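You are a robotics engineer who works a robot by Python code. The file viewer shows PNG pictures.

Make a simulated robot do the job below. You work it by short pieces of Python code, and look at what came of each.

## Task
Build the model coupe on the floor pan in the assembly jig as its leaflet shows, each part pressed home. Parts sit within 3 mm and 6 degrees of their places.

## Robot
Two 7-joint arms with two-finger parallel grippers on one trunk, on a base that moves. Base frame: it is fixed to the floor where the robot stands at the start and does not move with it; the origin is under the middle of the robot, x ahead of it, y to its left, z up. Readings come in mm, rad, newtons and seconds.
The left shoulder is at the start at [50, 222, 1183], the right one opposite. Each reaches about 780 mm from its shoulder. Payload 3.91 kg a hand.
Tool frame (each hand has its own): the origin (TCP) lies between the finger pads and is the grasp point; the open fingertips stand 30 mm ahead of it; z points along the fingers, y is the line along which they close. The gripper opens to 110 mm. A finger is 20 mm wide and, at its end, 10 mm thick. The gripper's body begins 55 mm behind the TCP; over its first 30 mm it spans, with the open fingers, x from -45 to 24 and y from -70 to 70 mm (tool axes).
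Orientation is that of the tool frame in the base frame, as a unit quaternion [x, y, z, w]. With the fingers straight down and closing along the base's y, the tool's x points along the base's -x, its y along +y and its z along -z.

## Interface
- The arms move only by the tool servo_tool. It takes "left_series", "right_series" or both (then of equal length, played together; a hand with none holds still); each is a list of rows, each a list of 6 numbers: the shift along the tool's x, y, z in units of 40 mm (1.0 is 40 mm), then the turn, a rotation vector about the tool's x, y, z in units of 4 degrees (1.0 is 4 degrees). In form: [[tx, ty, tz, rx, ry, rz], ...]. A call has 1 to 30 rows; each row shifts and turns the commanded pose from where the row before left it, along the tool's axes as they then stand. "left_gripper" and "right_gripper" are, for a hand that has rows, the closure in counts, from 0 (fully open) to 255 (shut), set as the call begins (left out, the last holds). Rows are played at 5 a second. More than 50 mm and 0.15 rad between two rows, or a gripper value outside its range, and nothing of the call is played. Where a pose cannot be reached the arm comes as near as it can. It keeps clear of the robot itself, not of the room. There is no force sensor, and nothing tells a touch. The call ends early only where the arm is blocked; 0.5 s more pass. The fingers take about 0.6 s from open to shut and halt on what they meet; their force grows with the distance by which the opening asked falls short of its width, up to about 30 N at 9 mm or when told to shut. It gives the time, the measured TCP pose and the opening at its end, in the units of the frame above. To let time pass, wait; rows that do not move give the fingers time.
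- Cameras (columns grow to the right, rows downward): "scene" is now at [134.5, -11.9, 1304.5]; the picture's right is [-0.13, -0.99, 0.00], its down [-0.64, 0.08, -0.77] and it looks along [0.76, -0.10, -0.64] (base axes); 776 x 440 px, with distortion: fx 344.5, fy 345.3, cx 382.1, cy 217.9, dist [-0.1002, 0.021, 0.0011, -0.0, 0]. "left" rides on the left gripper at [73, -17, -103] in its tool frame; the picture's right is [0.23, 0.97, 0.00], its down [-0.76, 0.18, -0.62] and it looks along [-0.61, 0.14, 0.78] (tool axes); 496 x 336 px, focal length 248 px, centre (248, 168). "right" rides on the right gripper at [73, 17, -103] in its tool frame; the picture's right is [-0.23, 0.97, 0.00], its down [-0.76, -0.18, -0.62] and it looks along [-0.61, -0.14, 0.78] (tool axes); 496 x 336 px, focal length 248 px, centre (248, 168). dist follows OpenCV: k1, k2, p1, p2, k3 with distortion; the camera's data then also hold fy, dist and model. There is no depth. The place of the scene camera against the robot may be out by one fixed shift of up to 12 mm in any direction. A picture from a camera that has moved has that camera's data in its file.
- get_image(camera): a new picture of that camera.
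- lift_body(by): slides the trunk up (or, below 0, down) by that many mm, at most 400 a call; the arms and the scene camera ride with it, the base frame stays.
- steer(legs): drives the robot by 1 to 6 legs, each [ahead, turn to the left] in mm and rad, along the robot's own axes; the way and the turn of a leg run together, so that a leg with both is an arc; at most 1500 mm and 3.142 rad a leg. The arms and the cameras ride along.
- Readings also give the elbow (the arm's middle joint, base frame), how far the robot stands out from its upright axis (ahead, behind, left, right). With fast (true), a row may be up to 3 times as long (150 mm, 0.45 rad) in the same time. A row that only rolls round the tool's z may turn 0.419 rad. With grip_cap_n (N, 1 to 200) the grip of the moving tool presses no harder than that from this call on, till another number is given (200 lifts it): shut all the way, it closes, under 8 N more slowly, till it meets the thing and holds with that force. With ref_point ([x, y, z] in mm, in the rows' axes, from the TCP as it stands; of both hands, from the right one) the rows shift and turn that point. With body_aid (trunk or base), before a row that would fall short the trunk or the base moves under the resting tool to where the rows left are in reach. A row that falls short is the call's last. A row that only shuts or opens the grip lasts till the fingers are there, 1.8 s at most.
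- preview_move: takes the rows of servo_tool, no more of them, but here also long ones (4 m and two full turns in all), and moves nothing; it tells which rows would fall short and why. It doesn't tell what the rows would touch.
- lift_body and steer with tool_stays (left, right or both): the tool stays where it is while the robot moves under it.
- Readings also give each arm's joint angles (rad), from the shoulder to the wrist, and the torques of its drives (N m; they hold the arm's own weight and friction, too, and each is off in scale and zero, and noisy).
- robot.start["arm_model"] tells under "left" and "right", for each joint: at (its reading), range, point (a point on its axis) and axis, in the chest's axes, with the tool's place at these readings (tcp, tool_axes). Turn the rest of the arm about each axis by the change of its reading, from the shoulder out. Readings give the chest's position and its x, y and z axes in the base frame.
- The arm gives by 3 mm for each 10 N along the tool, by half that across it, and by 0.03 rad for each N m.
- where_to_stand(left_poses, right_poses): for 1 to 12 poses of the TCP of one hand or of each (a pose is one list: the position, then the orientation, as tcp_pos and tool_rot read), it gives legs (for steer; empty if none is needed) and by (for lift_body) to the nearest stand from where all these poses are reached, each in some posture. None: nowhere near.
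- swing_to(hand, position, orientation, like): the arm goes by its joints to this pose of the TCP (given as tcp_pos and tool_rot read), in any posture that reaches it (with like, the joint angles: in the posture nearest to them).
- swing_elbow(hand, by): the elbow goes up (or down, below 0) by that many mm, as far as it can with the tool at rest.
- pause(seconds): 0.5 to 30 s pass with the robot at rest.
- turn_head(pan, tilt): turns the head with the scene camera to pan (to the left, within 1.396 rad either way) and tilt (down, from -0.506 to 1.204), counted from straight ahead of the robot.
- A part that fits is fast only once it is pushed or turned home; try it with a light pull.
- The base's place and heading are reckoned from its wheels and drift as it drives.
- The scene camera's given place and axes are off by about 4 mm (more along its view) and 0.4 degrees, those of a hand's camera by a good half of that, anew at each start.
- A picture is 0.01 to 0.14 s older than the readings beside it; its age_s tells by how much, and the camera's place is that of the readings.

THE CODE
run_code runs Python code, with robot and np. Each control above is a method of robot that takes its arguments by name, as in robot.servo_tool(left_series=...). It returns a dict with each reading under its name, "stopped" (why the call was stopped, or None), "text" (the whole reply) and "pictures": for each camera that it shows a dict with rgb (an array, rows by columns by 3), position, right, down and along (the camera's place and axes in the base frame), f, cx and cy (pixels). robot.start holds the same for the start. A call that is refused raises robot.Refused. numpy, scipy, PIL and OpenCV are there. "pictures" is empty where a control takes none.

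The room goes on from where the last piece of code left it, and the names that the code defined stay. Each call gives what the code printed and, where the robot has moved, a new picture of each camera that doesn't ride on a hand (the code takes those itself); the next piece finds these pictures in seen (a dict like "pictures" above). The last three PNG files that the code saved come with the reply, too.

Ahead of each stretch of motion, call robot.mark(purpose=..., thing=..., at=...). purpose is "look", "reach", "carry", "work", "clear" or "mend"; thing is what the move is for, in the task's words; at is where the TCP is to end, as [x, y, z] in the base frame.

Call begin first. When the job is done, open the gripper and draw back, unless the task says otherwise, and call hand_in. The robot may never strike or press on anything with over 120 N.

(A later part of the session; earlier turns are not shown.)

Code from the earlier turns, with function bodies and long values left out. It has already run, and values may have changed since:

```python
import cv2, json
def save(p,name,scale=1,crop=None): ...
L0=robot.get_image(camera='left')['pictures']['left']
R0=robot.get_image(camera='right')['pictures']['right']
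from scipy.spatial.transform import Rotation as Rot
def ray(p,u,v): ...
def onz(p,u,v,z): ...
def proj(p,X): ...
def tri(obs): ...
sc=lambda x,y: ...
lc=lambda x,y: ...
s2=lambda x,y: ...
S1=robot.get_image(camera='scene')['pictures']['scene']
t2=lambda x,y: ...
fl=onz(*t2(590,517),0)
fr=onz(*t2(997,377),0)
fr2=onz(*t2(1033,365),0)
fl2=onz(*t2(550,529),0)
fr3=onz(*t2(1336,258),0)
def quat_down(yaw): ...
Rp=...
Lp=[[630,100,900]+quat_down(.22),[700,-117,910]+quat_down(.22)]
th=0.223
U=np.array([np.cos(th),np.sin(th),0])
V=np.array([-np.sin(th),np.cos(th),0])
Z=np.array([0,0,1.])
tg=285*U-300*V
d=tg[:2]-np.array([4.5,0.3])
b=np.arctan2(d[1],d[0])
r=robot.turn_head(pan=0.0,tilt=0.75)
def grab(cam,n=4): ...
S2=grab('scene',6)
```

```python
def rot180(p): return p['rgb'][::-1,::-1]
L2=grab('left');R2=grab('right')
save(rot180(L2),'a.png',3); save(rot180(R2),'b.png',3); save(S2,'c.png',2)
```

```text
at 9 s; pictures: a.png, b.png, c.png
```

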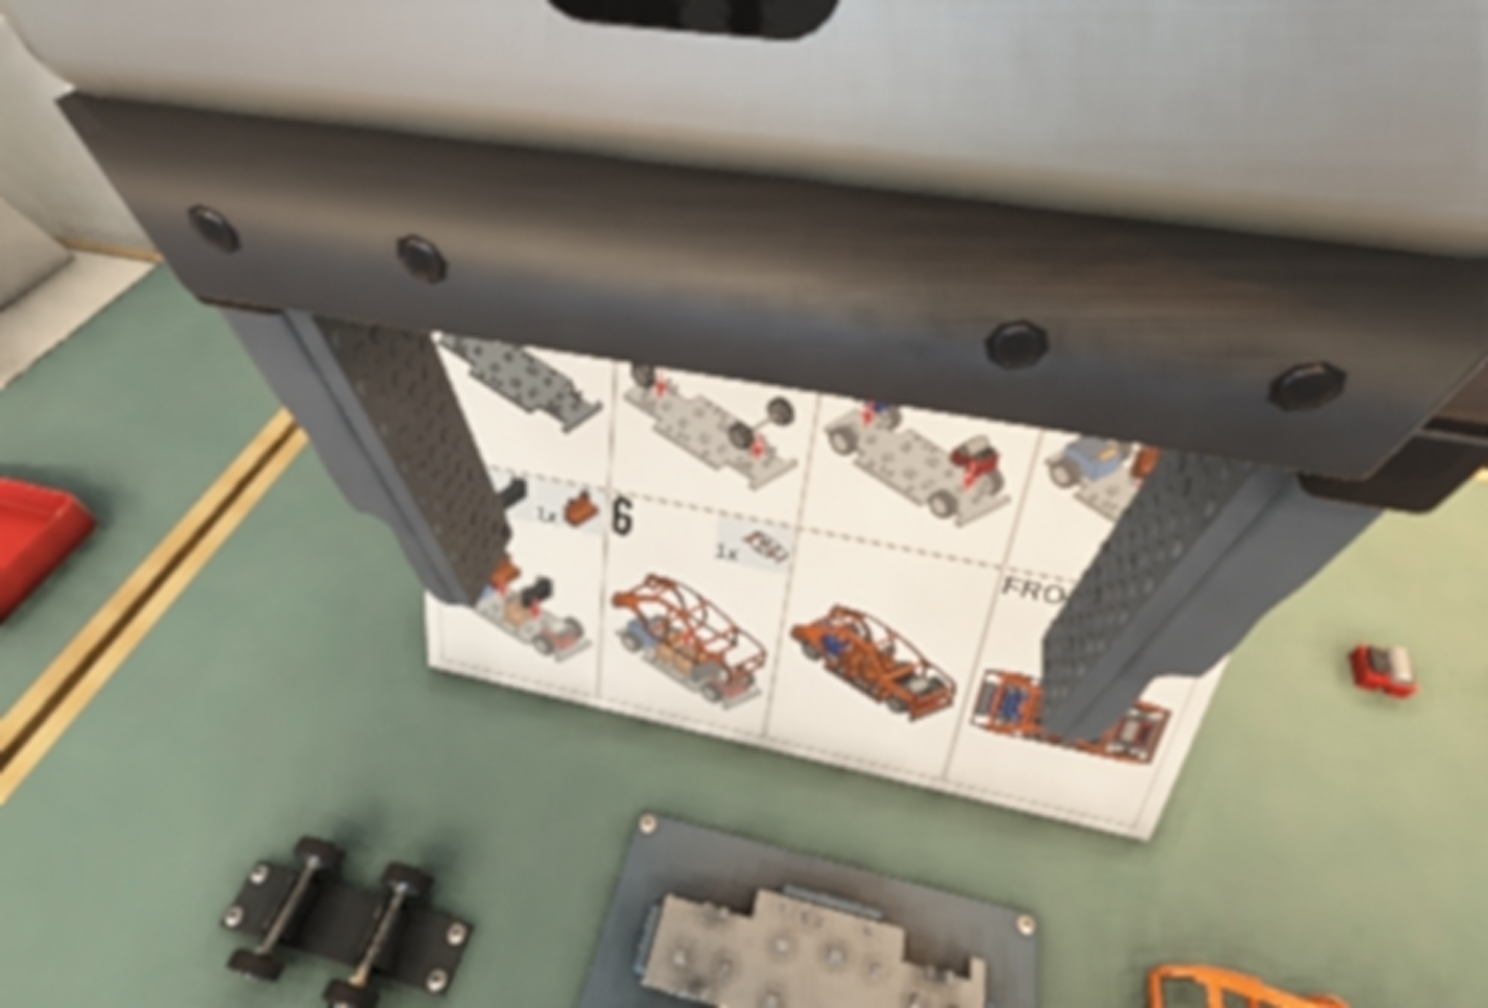

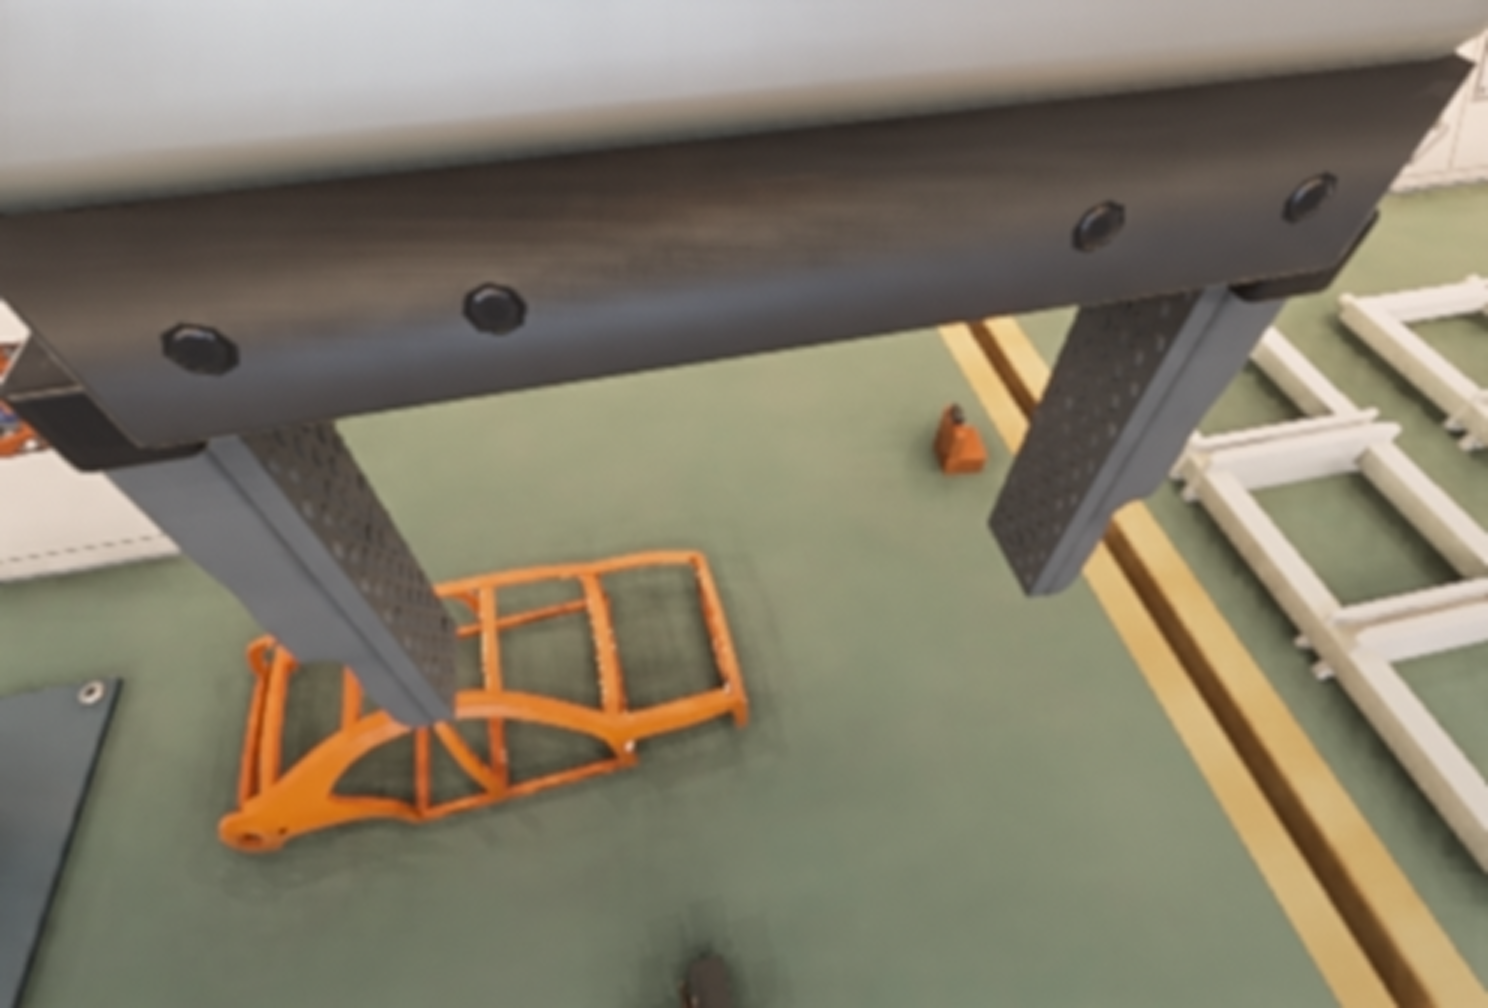

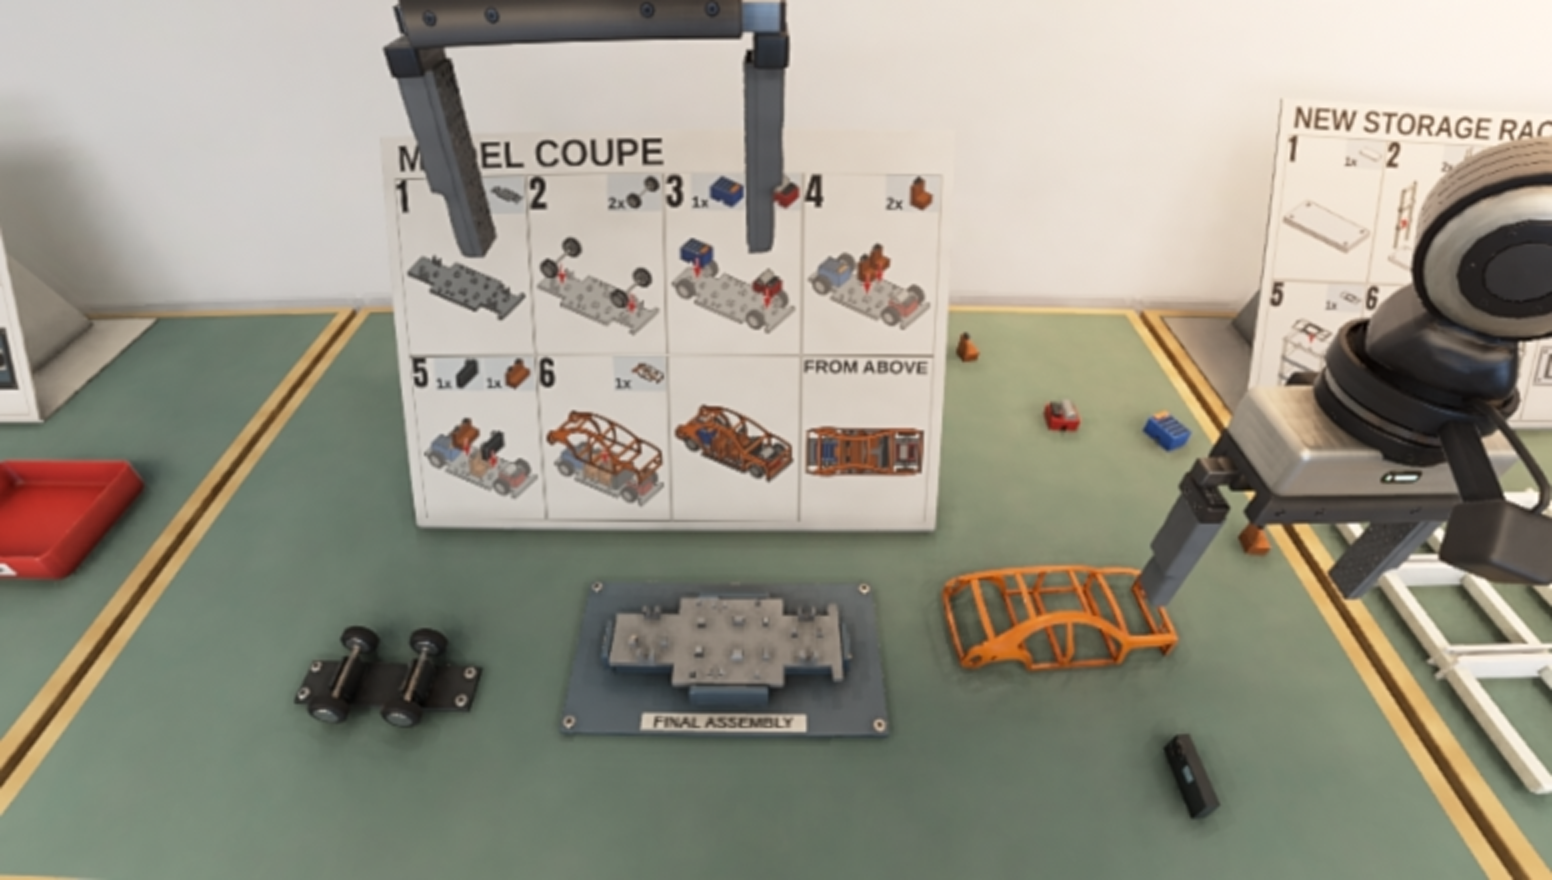

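```python
def hr(p,x,y,s=3): # coords in rot180, scaled picture -> raw
    H,W=p['rgb'].shape[:2]
    return (p,W-1-((x+.5)/s-.5),H-1-((y+.5)/s-.5))
def sp(p,x,y,s=2,o=(0,0)): return (p,o[0]+(x+.5)/s-.5,o[1]+(y+.5)/s-.5)
O=np.array([338.4,-235.5,0]); th=0.223
def toW(p): p=np.array(p)-O; return np.array([p@U,p@V,p[2]])
def toB(w): return O+w[0]*U+w[1]*V+w[2]*Z
for n,obs in dict(
 BL=[sp(S2,141,116,5,(270,270)),hr(L2,648,823)],
 BR=[sp(S2,810,120,5,(270,270)),hr(L2,1026,924),hr(R2,91,692)],
 BR_hands=[hr(L2,1026,924),hr(R2,91,692)],
 seat=[sp(S2,1018,682,6,(460,150)),hr(R2,957,412)],
 rack=[sp(S2,470,673),hr(L2,457,933)],
 ).items():
    X,e=tri(obs); print(n,toW(X),e)
for z in (845,855):
  print(z)
  for n,q in dict(edge=(100,879),jFL=(568,722),jFR=(880,725),jBR=(864,588),jBL=(597,587),leafL=(417,531),leafR=(935,534),seatfar=(967,356),red=(1063,424),blue=(1167,440),seat=(1255,548),dash=(1190,783),back=(1000,308),ax1=(343,690),ax2=(415,690)).items(): print('  ',n,toW(onz(*sp(S2,*q),z)))
print(toW(S2['position']))
```

```text
BL [420.12 120.7  884.08] [3.65, 3.65]
BR [425.56 -74.55 870.63] [4.99, 3.22, 2.27]
BR_hands [423.63 -76.97 870.27] [0.4, 0.4]
seat [ 483.77 -408.95  872.9 ] [1.01, 1.01]
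rack [351.73 195.3  878.43] [3.56, 3.56]
845
   edge [221.03 407.95 845.  ]
   jFL [334.94 135.61 845.  ]
   jFR [335.91 -76.63 845.  ]
   jBR [447.21 -75.68 845.  ]
   jBL [445.6 135.2 845. ]
   leafL [498.85 303.68 845.  ]
   leafR [ 501.75 -141.1   845.  ]
   seatfar [ 755.47 -221.12  845.  ]
   red [ 642.67 -295.98  845.  ]
   blue [ 620.29 -396.87  845.  ]
   seat [ 484.8  -420.51  845.  ]
   dash [ 292.11 -277.46  845.  ]
   back [ 856.42 -284.02  845.  ]
   ax1 [351.41 305.22 845.  ]
   ax2 [354.03 251.33 845.  ]
855
   edge [219.09 398.97 855.  ]
   jFL [330.5  132.61 855.  ]
   jFR [331.44 -74.96 855.  ]
   jBR [440.3  -74.02 855.  ]
   jBL [438.72 132.22 855.  ]
   leafL [490.8  296.99 855.  ]
   leafR [ 493.63 -138.01  855.  ]
   seatfar [ 741.78 -216.26  855.  ]
   red [ 631.46 -289.47  855.  ]
   blue [ 609.57 -388.15  855.  ]
   seat [ 477.05 -411.27  855.  ]
   dash [ 288.6  -271.37  855.  ]
   back [ 840.5  -277.78  855.  ]
   ax1 [346.6 298.5 855. ]
   ax2 [349.16 245.79 855.  ]
[ 132.88   -0.5  1299.5 ]
at 9 s; pictures: none, as the robot has not moved
```

```python
RW=Rot.from_euler('z',th)
DOWN=Rot.from_quat([0,1,0,0])
def ori(yaw=0,pitch=0,roll=0):
    # W-frame orientation: yaw about z (deg); pitch>0 points fingers ahead (about closing axis); roll about tool x
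    return Rot.from_euler('z',yaw,degrees=True)*Rot.from_euler('y',-pitch,degrees=True)*Rot.from_euler('x',roll,degrees=True)*DOWN
last={}
def upd(r):
    for k,v in r.items():
        if k not in('pictures','text'): last[k]=v
    return r
upd(r)
def pose(h): return toW(last[h+'_tcp_pos']), RW.inv()*Rot.from_quat(last[h+'_tool_rot'])
def show(h):
    p,R=pose(h); e=(R*DOWN.inv()).as_euler('ZYX',degrees=True)
    print(h,'W',p,'yaw %.2f pitch %.2f roll %.2f'%(e[0],-e[1],e[2]),'gap',last[h+'_finger_gap'],'stopped',last.get('stopped'),'t',last['clock'],'q',last[h+'_joint angles'],'elb',toW(last[h+'_elbow']))
from scipy.spatial.transform import Slerp
def plan(start,wps,vmax=40.,wmax=7.,ease=True,blend=25.):
    # start, wps: (p,R) in W. gives list of poses
    P=[start]+list(wps)
    seg=[max(np.linalg.norm(np.array(b[0])-a[0])/vmax,np.degrees((a[1].inv()*b[1]).magnitude())/wmax,1e-6) for a,b in zip(P[:-1],P[1:])]
    T=np.concatenate([[0],np.cumsum(seg)]); tot=T[-1]
    sl=Slerp(T,Rot.concatenate([p[1] for p in P])); PP=np.array([p[0] for p in P],float)
    if ease and tot>1.0:
        n=int(np.ceil(tot+1.2)); w=np.ones(n); w[0]=.5; w[-1]=.3
        if n>3: w[-2]=.75; n+=0
        while tot/w.sum()>1.0: w=np.insert(w,1,1.0)
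    else: w=np.ones(int(np.ceil(tot)))
    ts=np.minimum(np.cumsum(w)/w.sum()*tot,tot)
    return [(np.array([np.interp(t,T,PP[:,i]) for i in range(3)]),sl(t)) for t in ts]
def rows_of(start,poses):
    out=[];p0,R0=start
    for p,R in poses:
        out.append((R0.inv().apply(np.array(p)-p0)/40).tolist()+(np.degrees((R0.inv()*R).as_rotvec())/4).tolist()); p0,R0=np.array(p),R
    return out
def g2c(gap): return int(round(np.clip(255*(1-gap/110.),0,255)))
def prev(h,wps,**k):
    s=pose(h); rows=rows_of(s,plan(s,wps,**k))
    return robot.preview_move(**{h+'_series':rows})['text']
def go(h,wps,gap=None,cap=None,hold=0,start=None,extra={},**k):
    s=start or pose(h); rows=rows_of(s,plan(s,wps,**k))+[[0]*6]*hold
    a={h+'_series':rows}
    if gap is not None: a[h+'_gripper']=g2c(gap)
    if cap is not None: a['grip_cap_n']=cap
    r=upd(robot.servo_tool(**a,**extra)); show(h)
    print('   err',pose(h)[0]-np.array(wps[-1][0]),np.degrees((pose(h)[1]*wps[-1][1].inv()).as_rotvec()),'rows',len(rows),'tq',last[h+'_joint torques'])
    return r
def mark(purpose,thing,w): robot.mark(purpose=purpose,thing=thing,at=[round(float(x),1) for x in toB(w)])
show('left');show('right')
def sharp(im,s=1.2,a=1.0):
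    f=im.astype(np.float32); return np.clip(f+a*(f-cv2.GaussianBlur(f,(0,0),s)),0,255).astype(np.uint8)
save(sharp(S2['rgb']),'a.png',11,(332,85,472,175))
save(sharp(S2['rgb']),'b.png',11,(200,175,340,262))
save(sharp(S2['rgb']),'c.png',11,(332,175,472,262))
print(prev('left',[((375,110,975),ori())]))
```

```text
left W [ 399.04   63.11 1182.8 ] yaw 0.66 pitch -0.00 roll 0.00 gap 110.0 stopped None t 9.1 q [1.939, 0.407, -1.403, 1.639, 1.944, -1.847, 1.316] elb [ 306.02  319.43 1287.3 ]
right W [ 347.84 -280.68  999.8 ] yaw 0.55 pitch 0.11 roll -0.01 gap 109.9 stopped None t 9.1 q [-0.595, 2.15, 0.429, 2.203, 1.838, -1.108, 0.859] elb [ 166.17 -467.73 1315.1 ]
every row is in reach
at 9 s; pictures: scene, a.png, b.png, c.png
```

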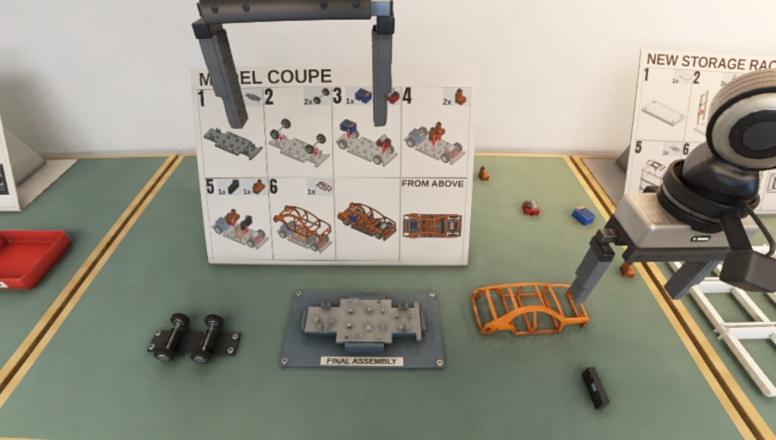

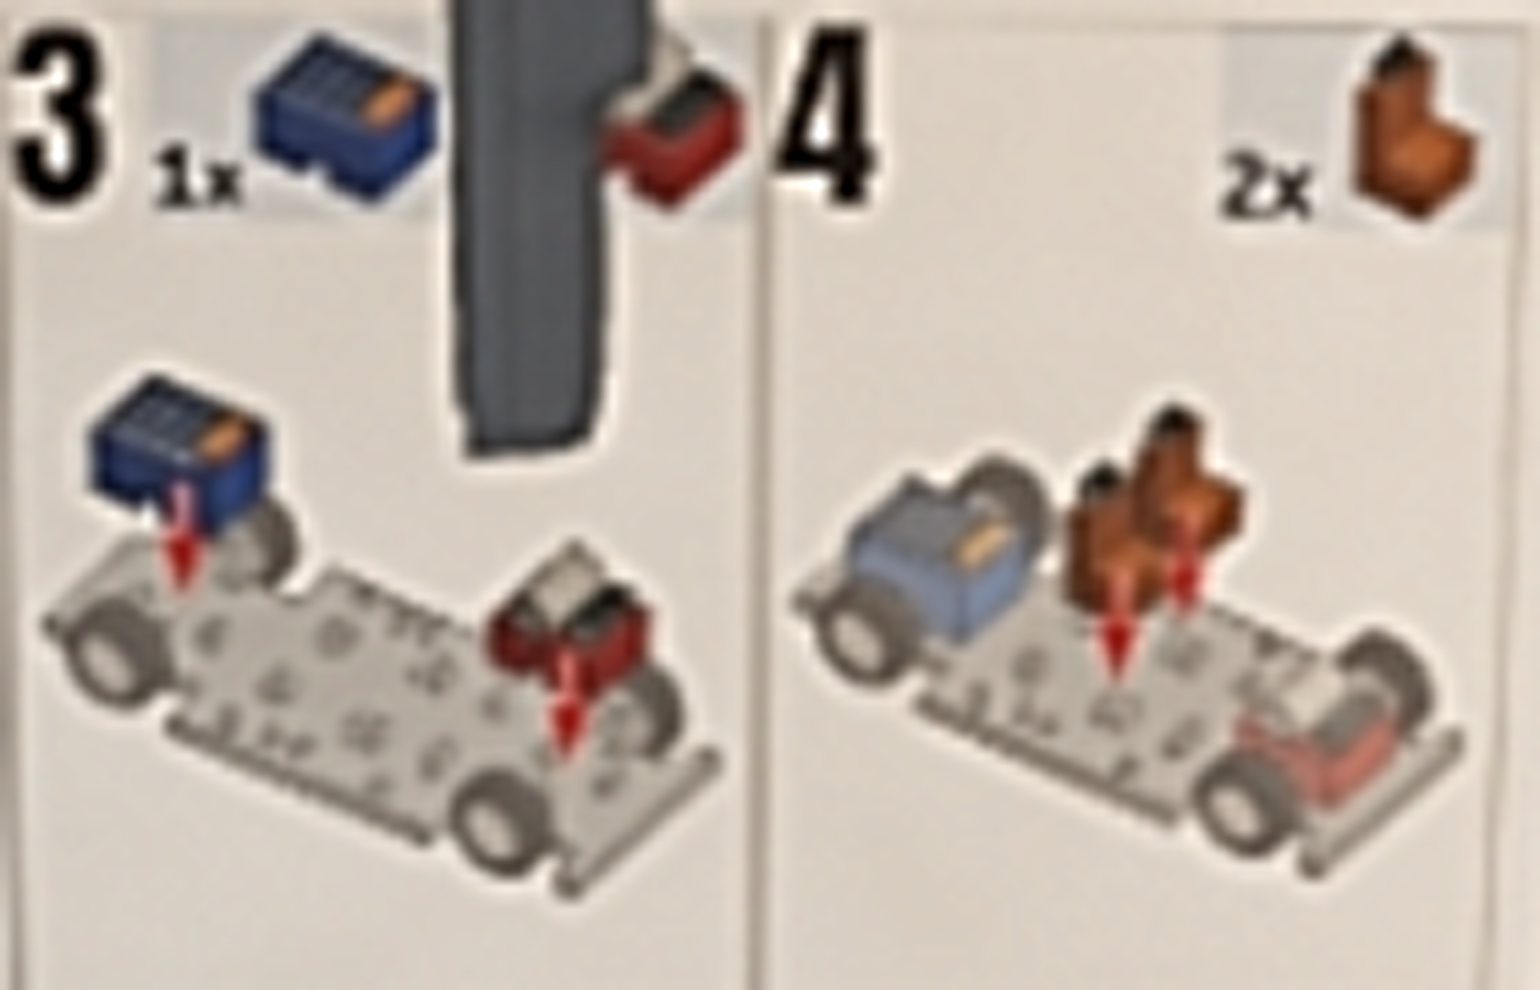

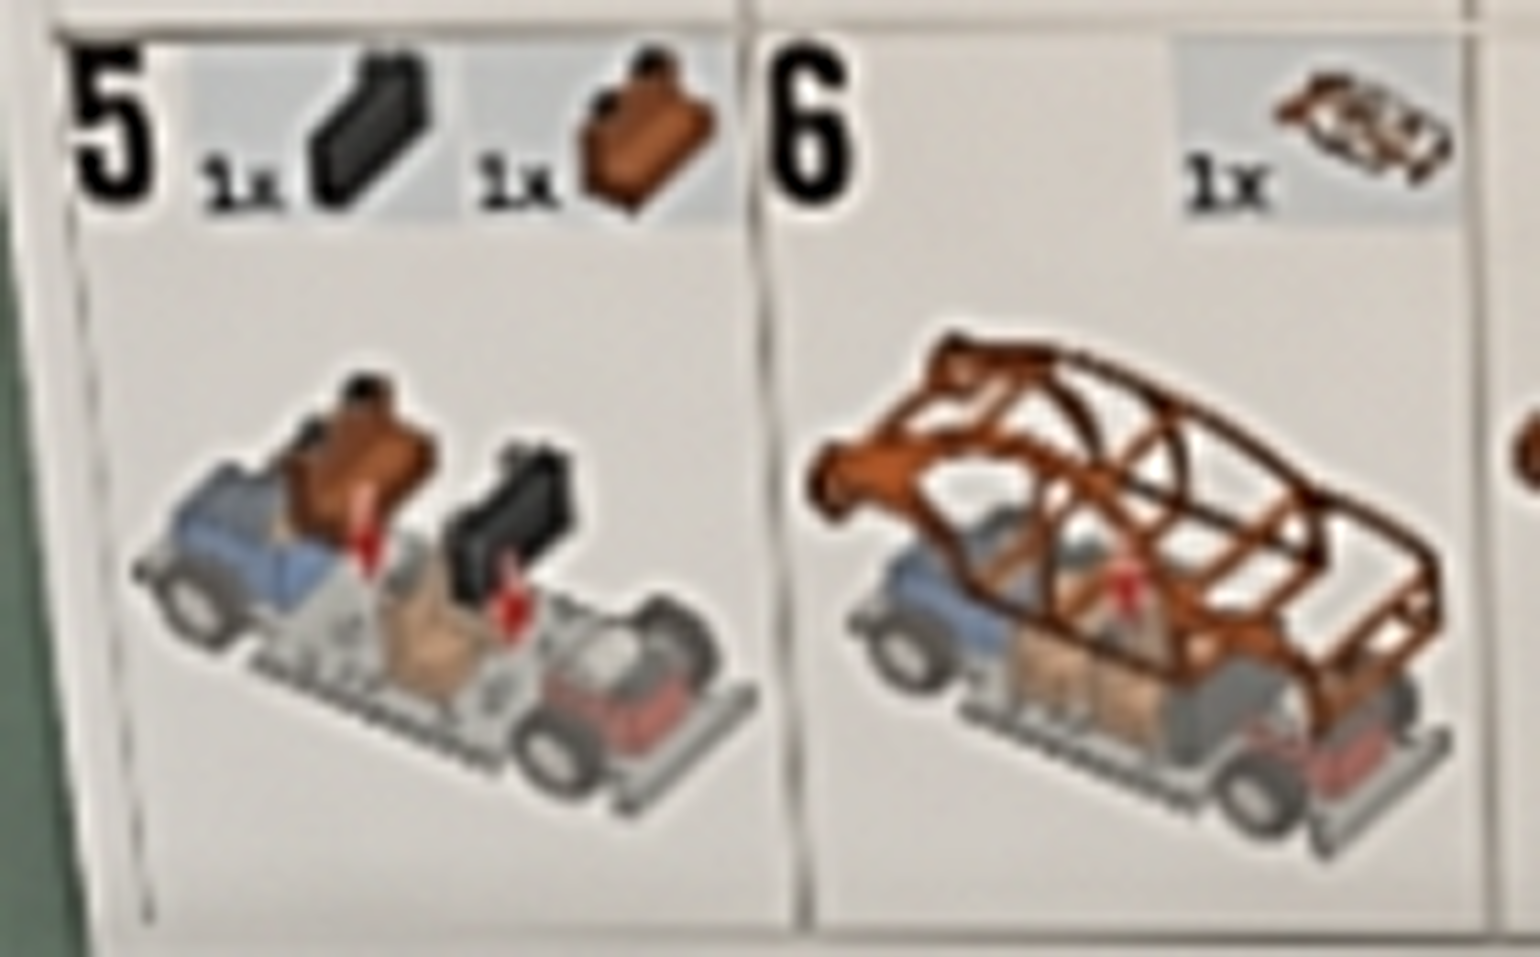

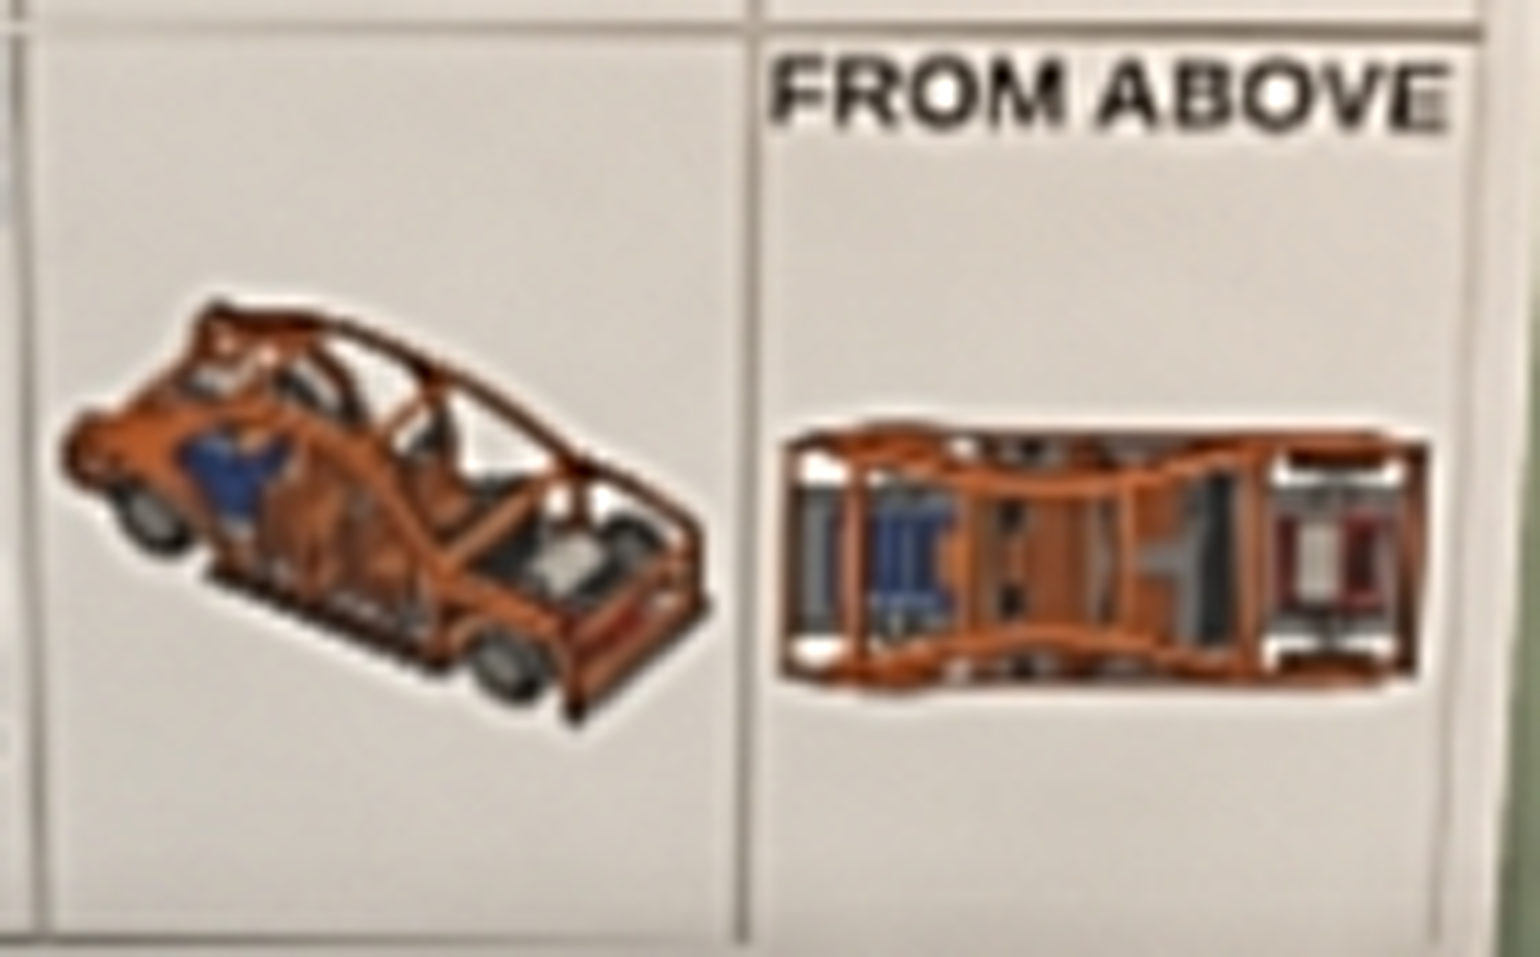

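```python
mark("reach","axle",(335,238,930))
r=go('left',[((365,75,958),ori())])
L3=grab('left'); L3['tcp']=pose('left')
save(rot180(L3),'a.png',3)
save(sharp(rot180(L3)),'b.png',6,(190,160,450,320))
```

```text
left W [365.41  74.43 958.2 ] yaw 0.08 pitch -0.00 roll 0.00 gap 110.0 stopped None t 11.0 q [1.602, 0.524, -1.724, 1.997, 1.539, -1.435, 1.466] elb [ 317.55  354.45 1187.  ]
   err [ 0.41 -0.57  0.2 ] [0.   0.   0.08] rows 8 tq [13.11, -0.33, 5.04, -0.35, 0.09, 0.02, 0.06]
at 11 s; pictures: scene, a.png, b.png
```

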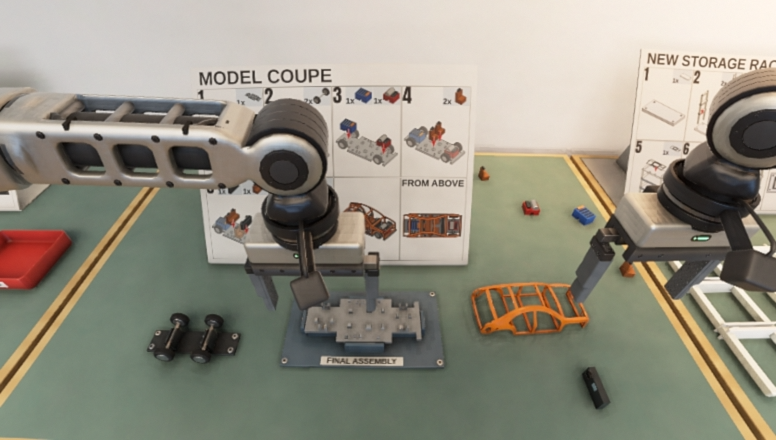

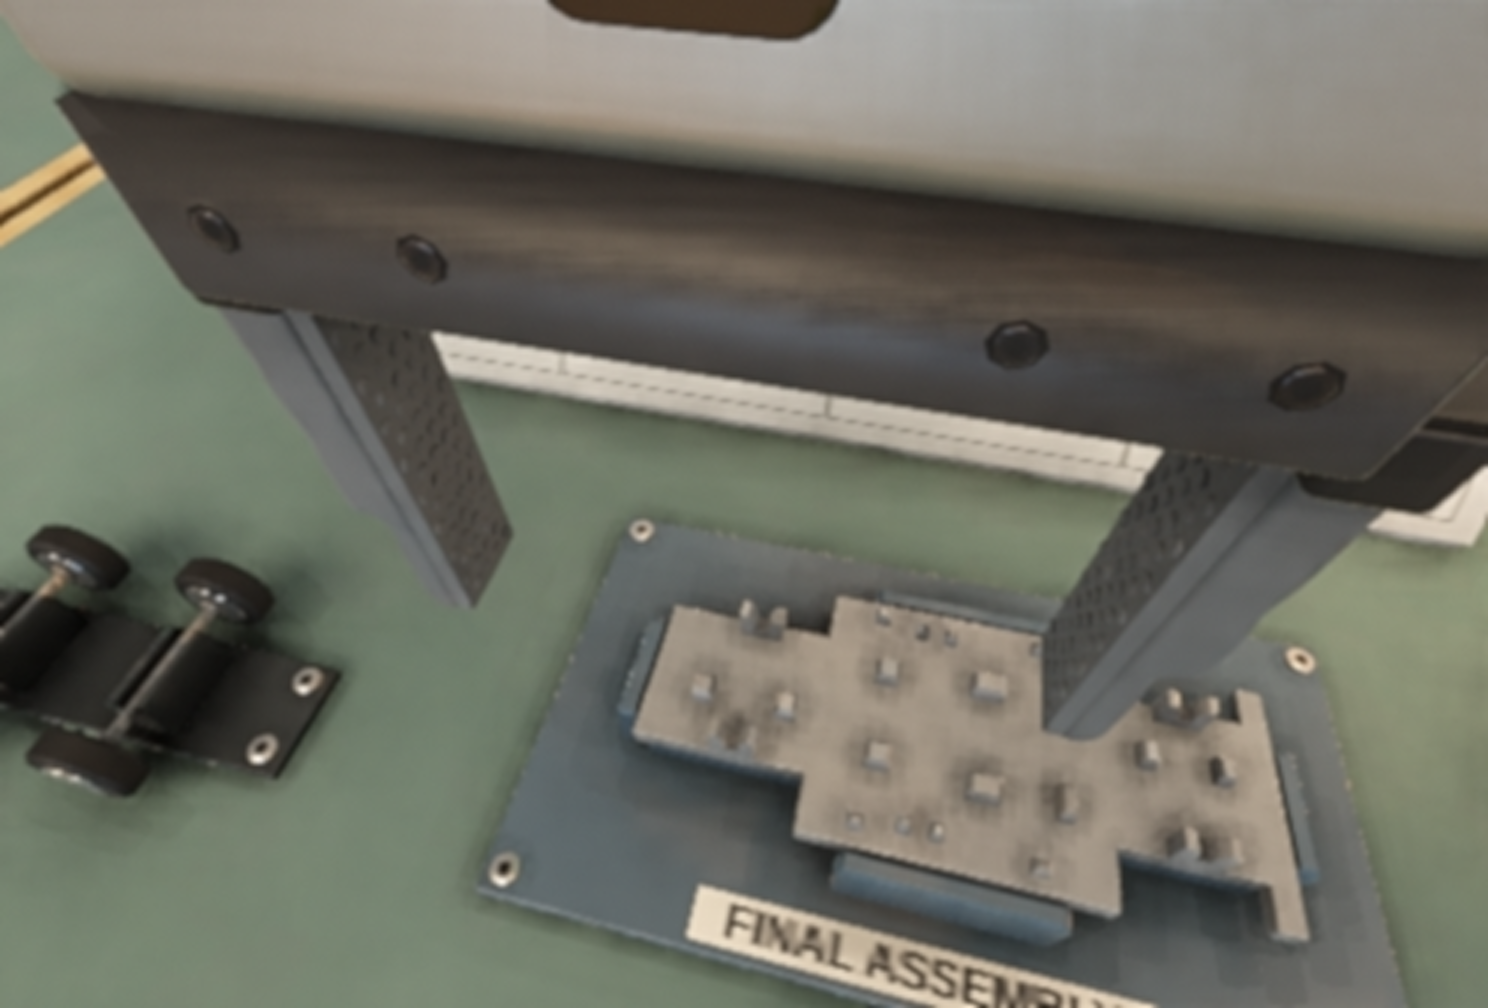

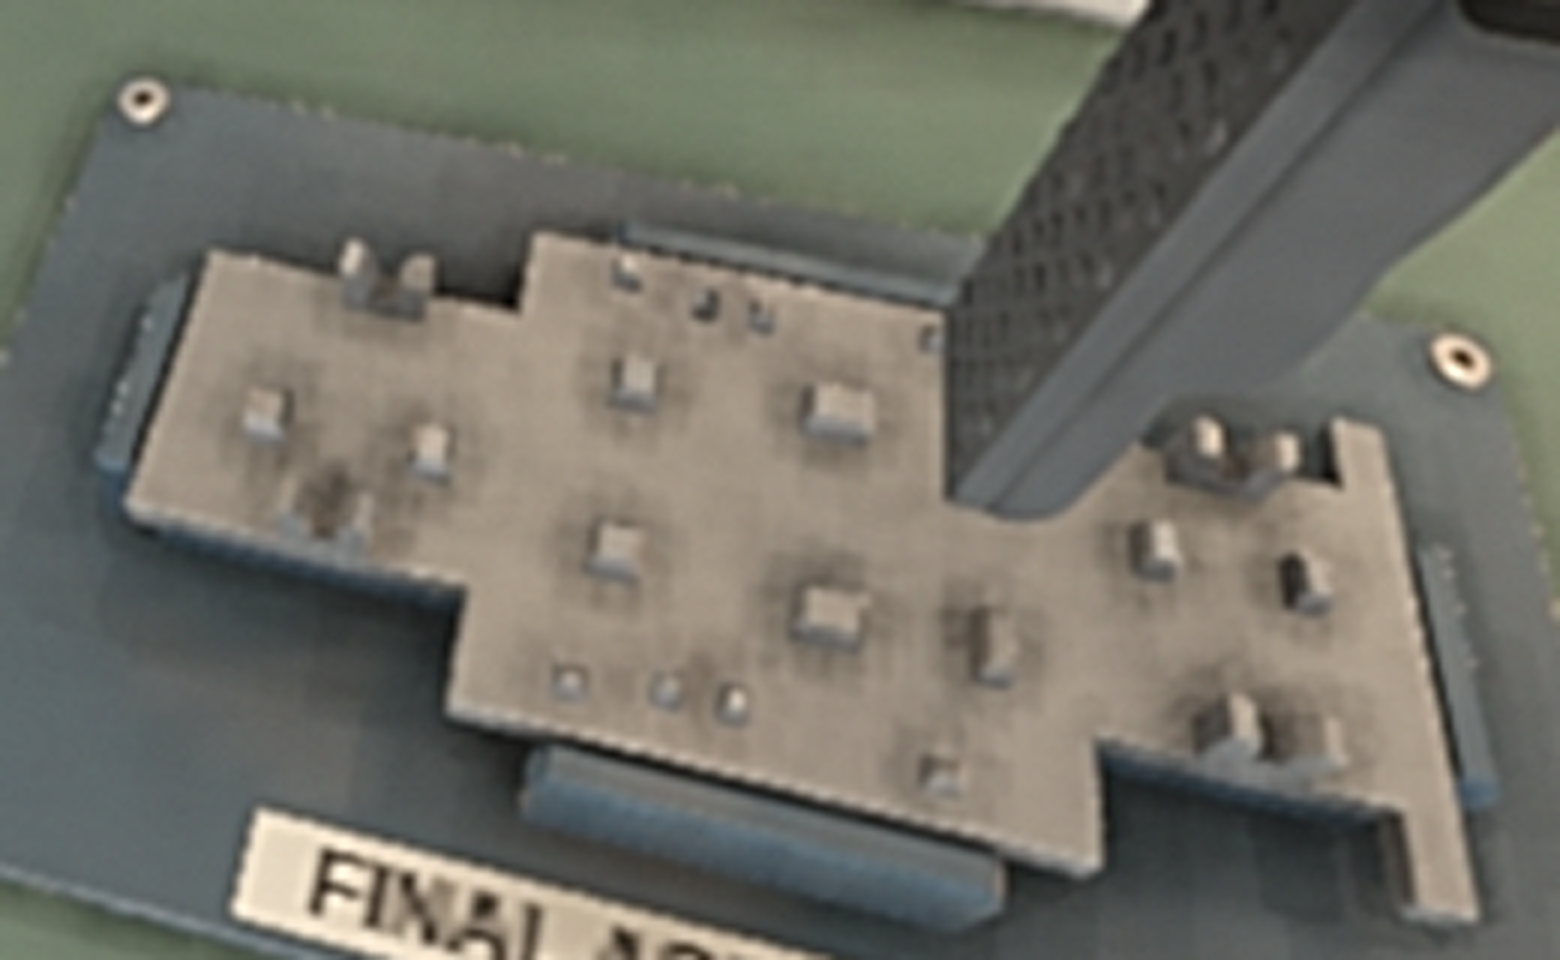

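```python
def camW(p):
    M=np.stack([p['right'],p['down'],p['along']],1)
    return toW(p['position']), RW.inv()*Rot.from_matrix(M)
def tcpW(pos,q): return toW(pos),RW.inv()*Rot.from_quat(q)
L0['tcp']=tcpW(robot.start['left_tcp_pos'],robot.start['left_tool_rot']); R0['tcp']=tcpW(robot.start['right_tcp_pos'],robot.start['right_tool_rot'])
L2['tcp']=tcpW([713.5,-86.2,1182.8],[-0.116,0.993,0,0]); L2['tcp']=(np.array([399.04,63.11,1182.8]),ori(0.66)); R2['tcp']=(np.array([347.84,-280.68,999.8]),ori(.55,.11))
np.set_printoptions(precision=3)
for n,p in dict(L0=L0,L2=L2,L3=L3,R0=R0,R2=R2).items():
    c,Rc=camW(p); t,Rt=p['tcp']
    print(n,Rt.inv().apply(c-t),np.degrees((Rt.inv()*Rc).as_rotvec()),p['f'])
def zoom(p,c,half=30,s=12,pts=None,lines=None,flip=None,sh=True,grid=True):
    # c raw pixel centre; returns zoom with raw-pixel tick labels
    im=sharp(p['rgb']) if sh else p['rgb']
    if flip is None: flip='dist' not in p
    hx,hy=(half,half) if np.isscalar(half) else half
    sg=-1 if flip else 1
    W,H=int(2*hx*s),int(2*hy*s)
    M=np.array([[sg/s,0,c[0]-sg*hx],[0,sg/s,c[1]-sg*hy]],float)
    out=cv2.warpAffine(im,M,(W,H),flags=cv2.INTER_CUBIC|cv2.WARP_INVERSE_MAP)
    f=lambda q:(sg*(q[0]-c[0])*s+hx*s, sg*(q[1]-c[1])*s+hy*s)
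    I=lambda q:tuple(int(round(v*16)) for v in f(q))
    if grid:
        st=10 if hx>15 else 5
        if hx>80: st=20
        for x in range(int((c[0]-hx)//st*st),int(c[0]+hx)+1,st):
            X=int(f((x,0))[0]); cv2.line(out,(X,0),(X,8),(255,255,0),1); cv2.putText(out,str(x),(X-12,20),0,.4,(255,255,0),1,cv2.LINE_AA)
        for y in range(int((c[1]-hy)//st*st),int(c[1]+hy)+1,st):
            Y=int(f((0,y))[1]); cv2.line(out,(0,Y),(8,Y),(255,255,0),1); cv2.putText(out,str(y),(10,Y+4),0,.4,(255,255,0),1,cv2.LINE_AA)
    for q in (pts if pts is not None else []): cv2.circle(out,I(q),2*16,(255,0,255),-1,cv2.LINE_AA,4)
    for L in (lines or []):
        col=(0,255,255)
        if isinstance(L,tuple): L,col=L
        for a,b in zip(L[:-1],L[1:]): cv2.line(out,I(a),I(b),col,1,cv2.LINE_AA,4)
    return out
def pW(p,X): return proj(p,[toB(x) for x in np.atleast_2d(X)])
def fing(p,gap):
    t,Rt=p['tcp']; L=[]
    for sg in(1,-1):
        y=sg*gap/2
        L.append(t+Rt.apply([[10,y,-30],[10,y,30],[-10,y,30],[-10,y,-30]]))
        L.append(t+Rt.apply([[10,y,30],[10,y+sg*10,30],[10,y+sg*10,10]]))
    return L
ims=[]
for p in (L3,R2):
    L=[pW(p,x) for x in fing(p,110)]
    ims.append(np.hstack([zoom(p,L[i][1:3].mean(0),32,11,lines=L) for i in (0,2)]))
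save(np.vstack(ims),'a.png')
```

```text
L0 [  75.129  -14.65  -102.9  ] [-32.464 -25.85   73.718] 248.2
L2 [  74.468  -18.191 -105.1  ] [-32.55  -25.938  73.816] 248.2
L3 [  73.551  -18.907 -103.3  ] [-32.667 -25.767  73.788] 248.2
R0 [  73.292   15.4   -104.147] [-27.413 -34.409  98.874] 248.2
R2 [  73.276   16.072 -103.441] [-27.358 -34.525  98.763] 248.2
at 11 s; pictures: a.png
```

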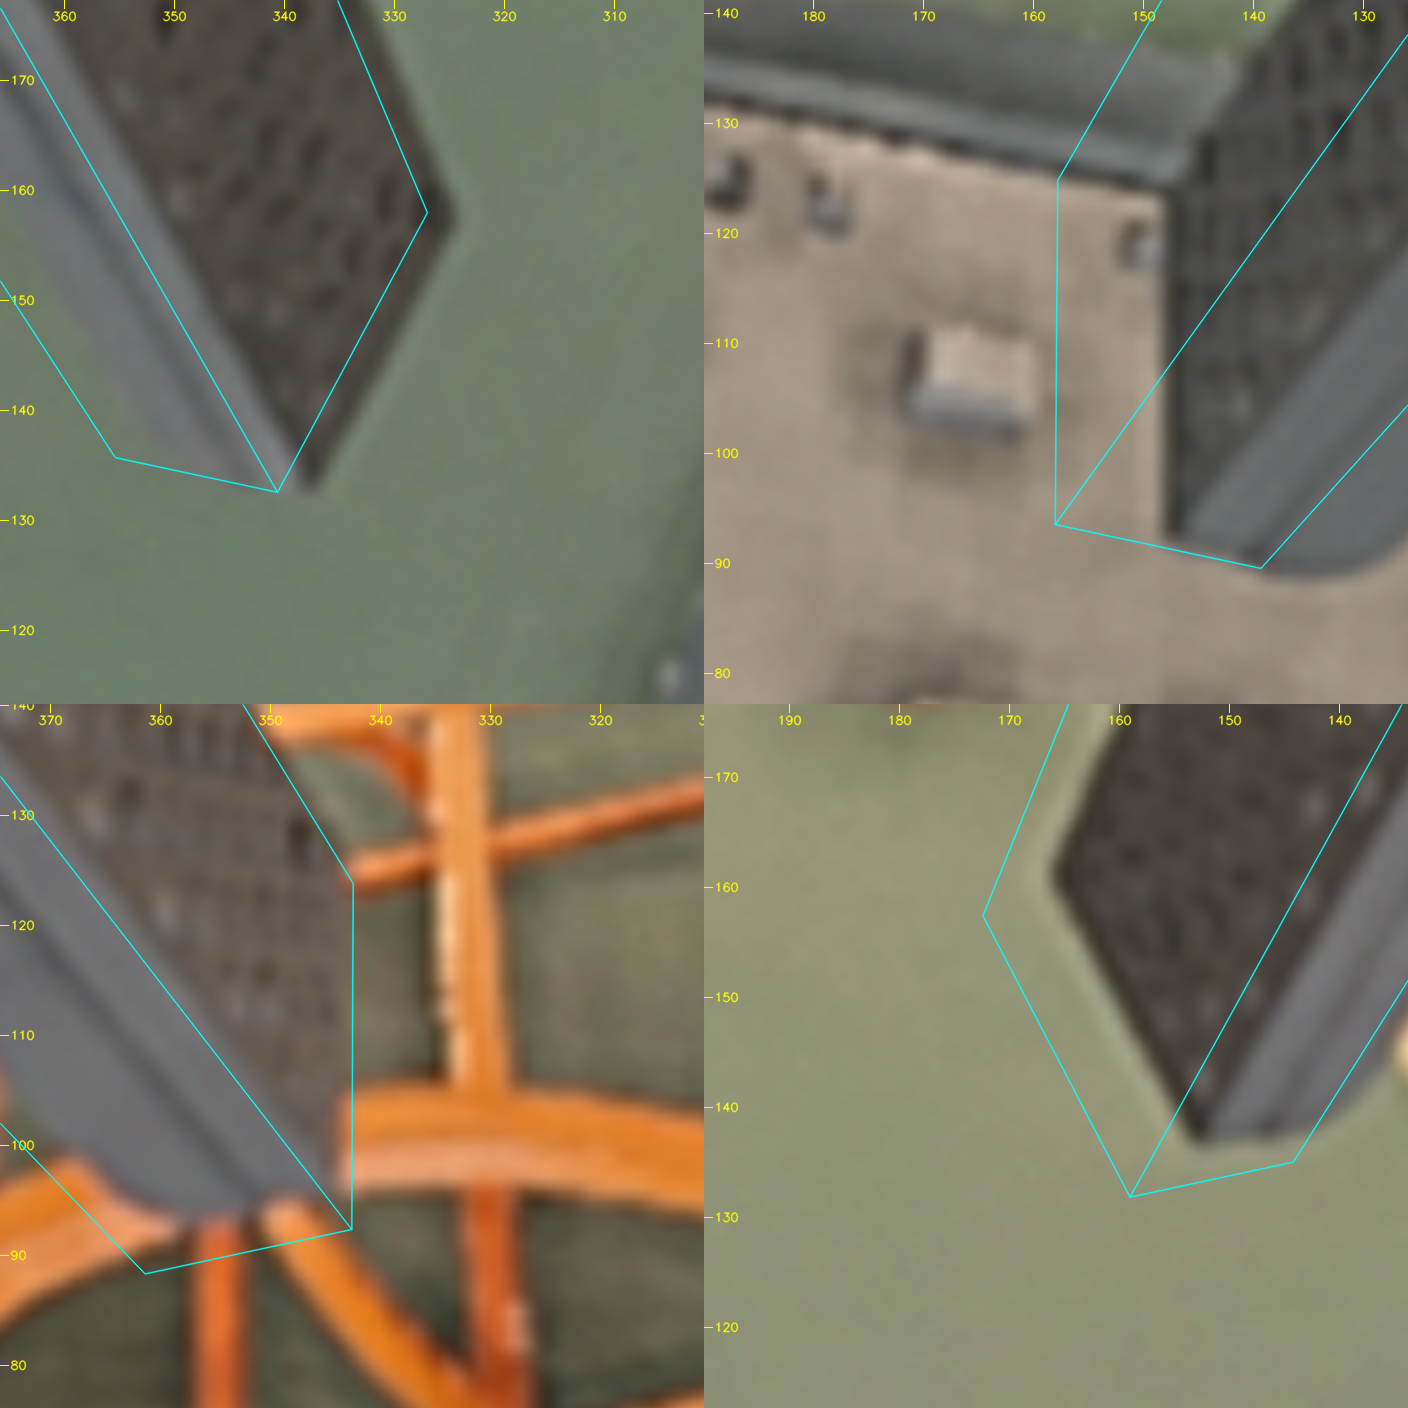

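```python
from scipy.optimize import least_squares
from scipy import ndimage as ndi
print(robot.get_image(camera='left')['text'])
def blob(p,q,rad=7):
    im=p['rgb'].astype(float); g=im[...,0]*.6+im[...,1]*.4
    s=6; x0,y0=q
    for it in range(2):
        M=np.array([[1/s,0,x0-rad],[0,1/s,y0-rad]]); n=2*rad*s+1
        w=cv2.warpAffine(g,M,(n,n),flags=cv2.INTER_CUBIC|cv2.WARP_INVERSE_MAP)
        bg=np.median(np.concatenate([w[0],w[-1],w[:,0],w[:,-1]])); bg=min(bg,np.percentile(w,35))
        m=w>bg+(np.percentile(w,98)-bg)*.5
        lab,k=ndi.label(m); yy,xx=np.mgrid[:n,:n]
        sel=np.zeros_like(m)
        for i in range(1,k+1):
            mi=lab==i
            if np.hypot(xx[mi].mean()-n/2,yy[mi].mean()-n/2)<rad*s*.5: sel|=mi
        pts=cv2.convexHull(np.stack([xx[sel],yy[sel]],1).astype(np.int32)); mo=cv2.moments(pts)
        x0,y0=x0-rad+mo['m10']/mo['m00']/s,y0-rad+mo['m01']/mo['m00']/s
    return np.array([x0,y0])
PIC={'L2':L2,'L3':L3,'R2':R2,'S2':S2}
for n,p in PIC.items(): p['cam']={'L':'left','R':'right','S':'scene'}[n[0]]; p['given']=camW(p)
OBS=[]
def add(n,name,q,rad=None,sig=.4):
    q=np.array(q[-2:],float)
    if rad: q=blob(PIC[n],q,rad)
    OBS[:]=[o for o in OBS if not(o[0]==n and o[1]==name)]; OBS.append((n,name,q,sig)); return q
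for name,q in dict(jBL=(648,823),jBR=(1026,924),rBL=(258,875),rFL=(232,916),rBR=(457,933),rFR=(437,979)).items(): add('L2',name,hr(L2,*q),6)
for name,q in dict(jBL=(641,530),jBR=(1300,660),jFL=(504,868),rBR=(307,681),rFR=(261,748)).items(): add('L3',name,hr(L3,*q),9)
add('R2','jBR',hr(R2,91,692),7)
for name,q in dict(jFL=(568,722),jFR=(880,725),jBR=(864,588),jBL=(597,587),rBL=(317,667),rFL=(303,694),rBR=(470,673),rFR=(463,700)).items(): add('S2',name,sp(S2,*q),5)
tiles=[zoom(PIC[n],q,10,8,pts=[q],grid=False) for n,name,q,s in OBS]
save(np.vstack([np.hstack(tiles[i:i+7]+[tiles[0]*0]*(7-len(tiles[i:i+7]))) for i in range(0,len(tiles),7)]),'a.png')
ims=[np.hstack([zoom(p,c,22,16,sh=False) for c in cs]) for p,cs in ((L0,((332,145),(150,108))),(R0,((345,108),(158,148))))]
save(np.vstack(ims),'b.png')
```

```text
taken
at 11 s; pictures: a.png, b.png
```

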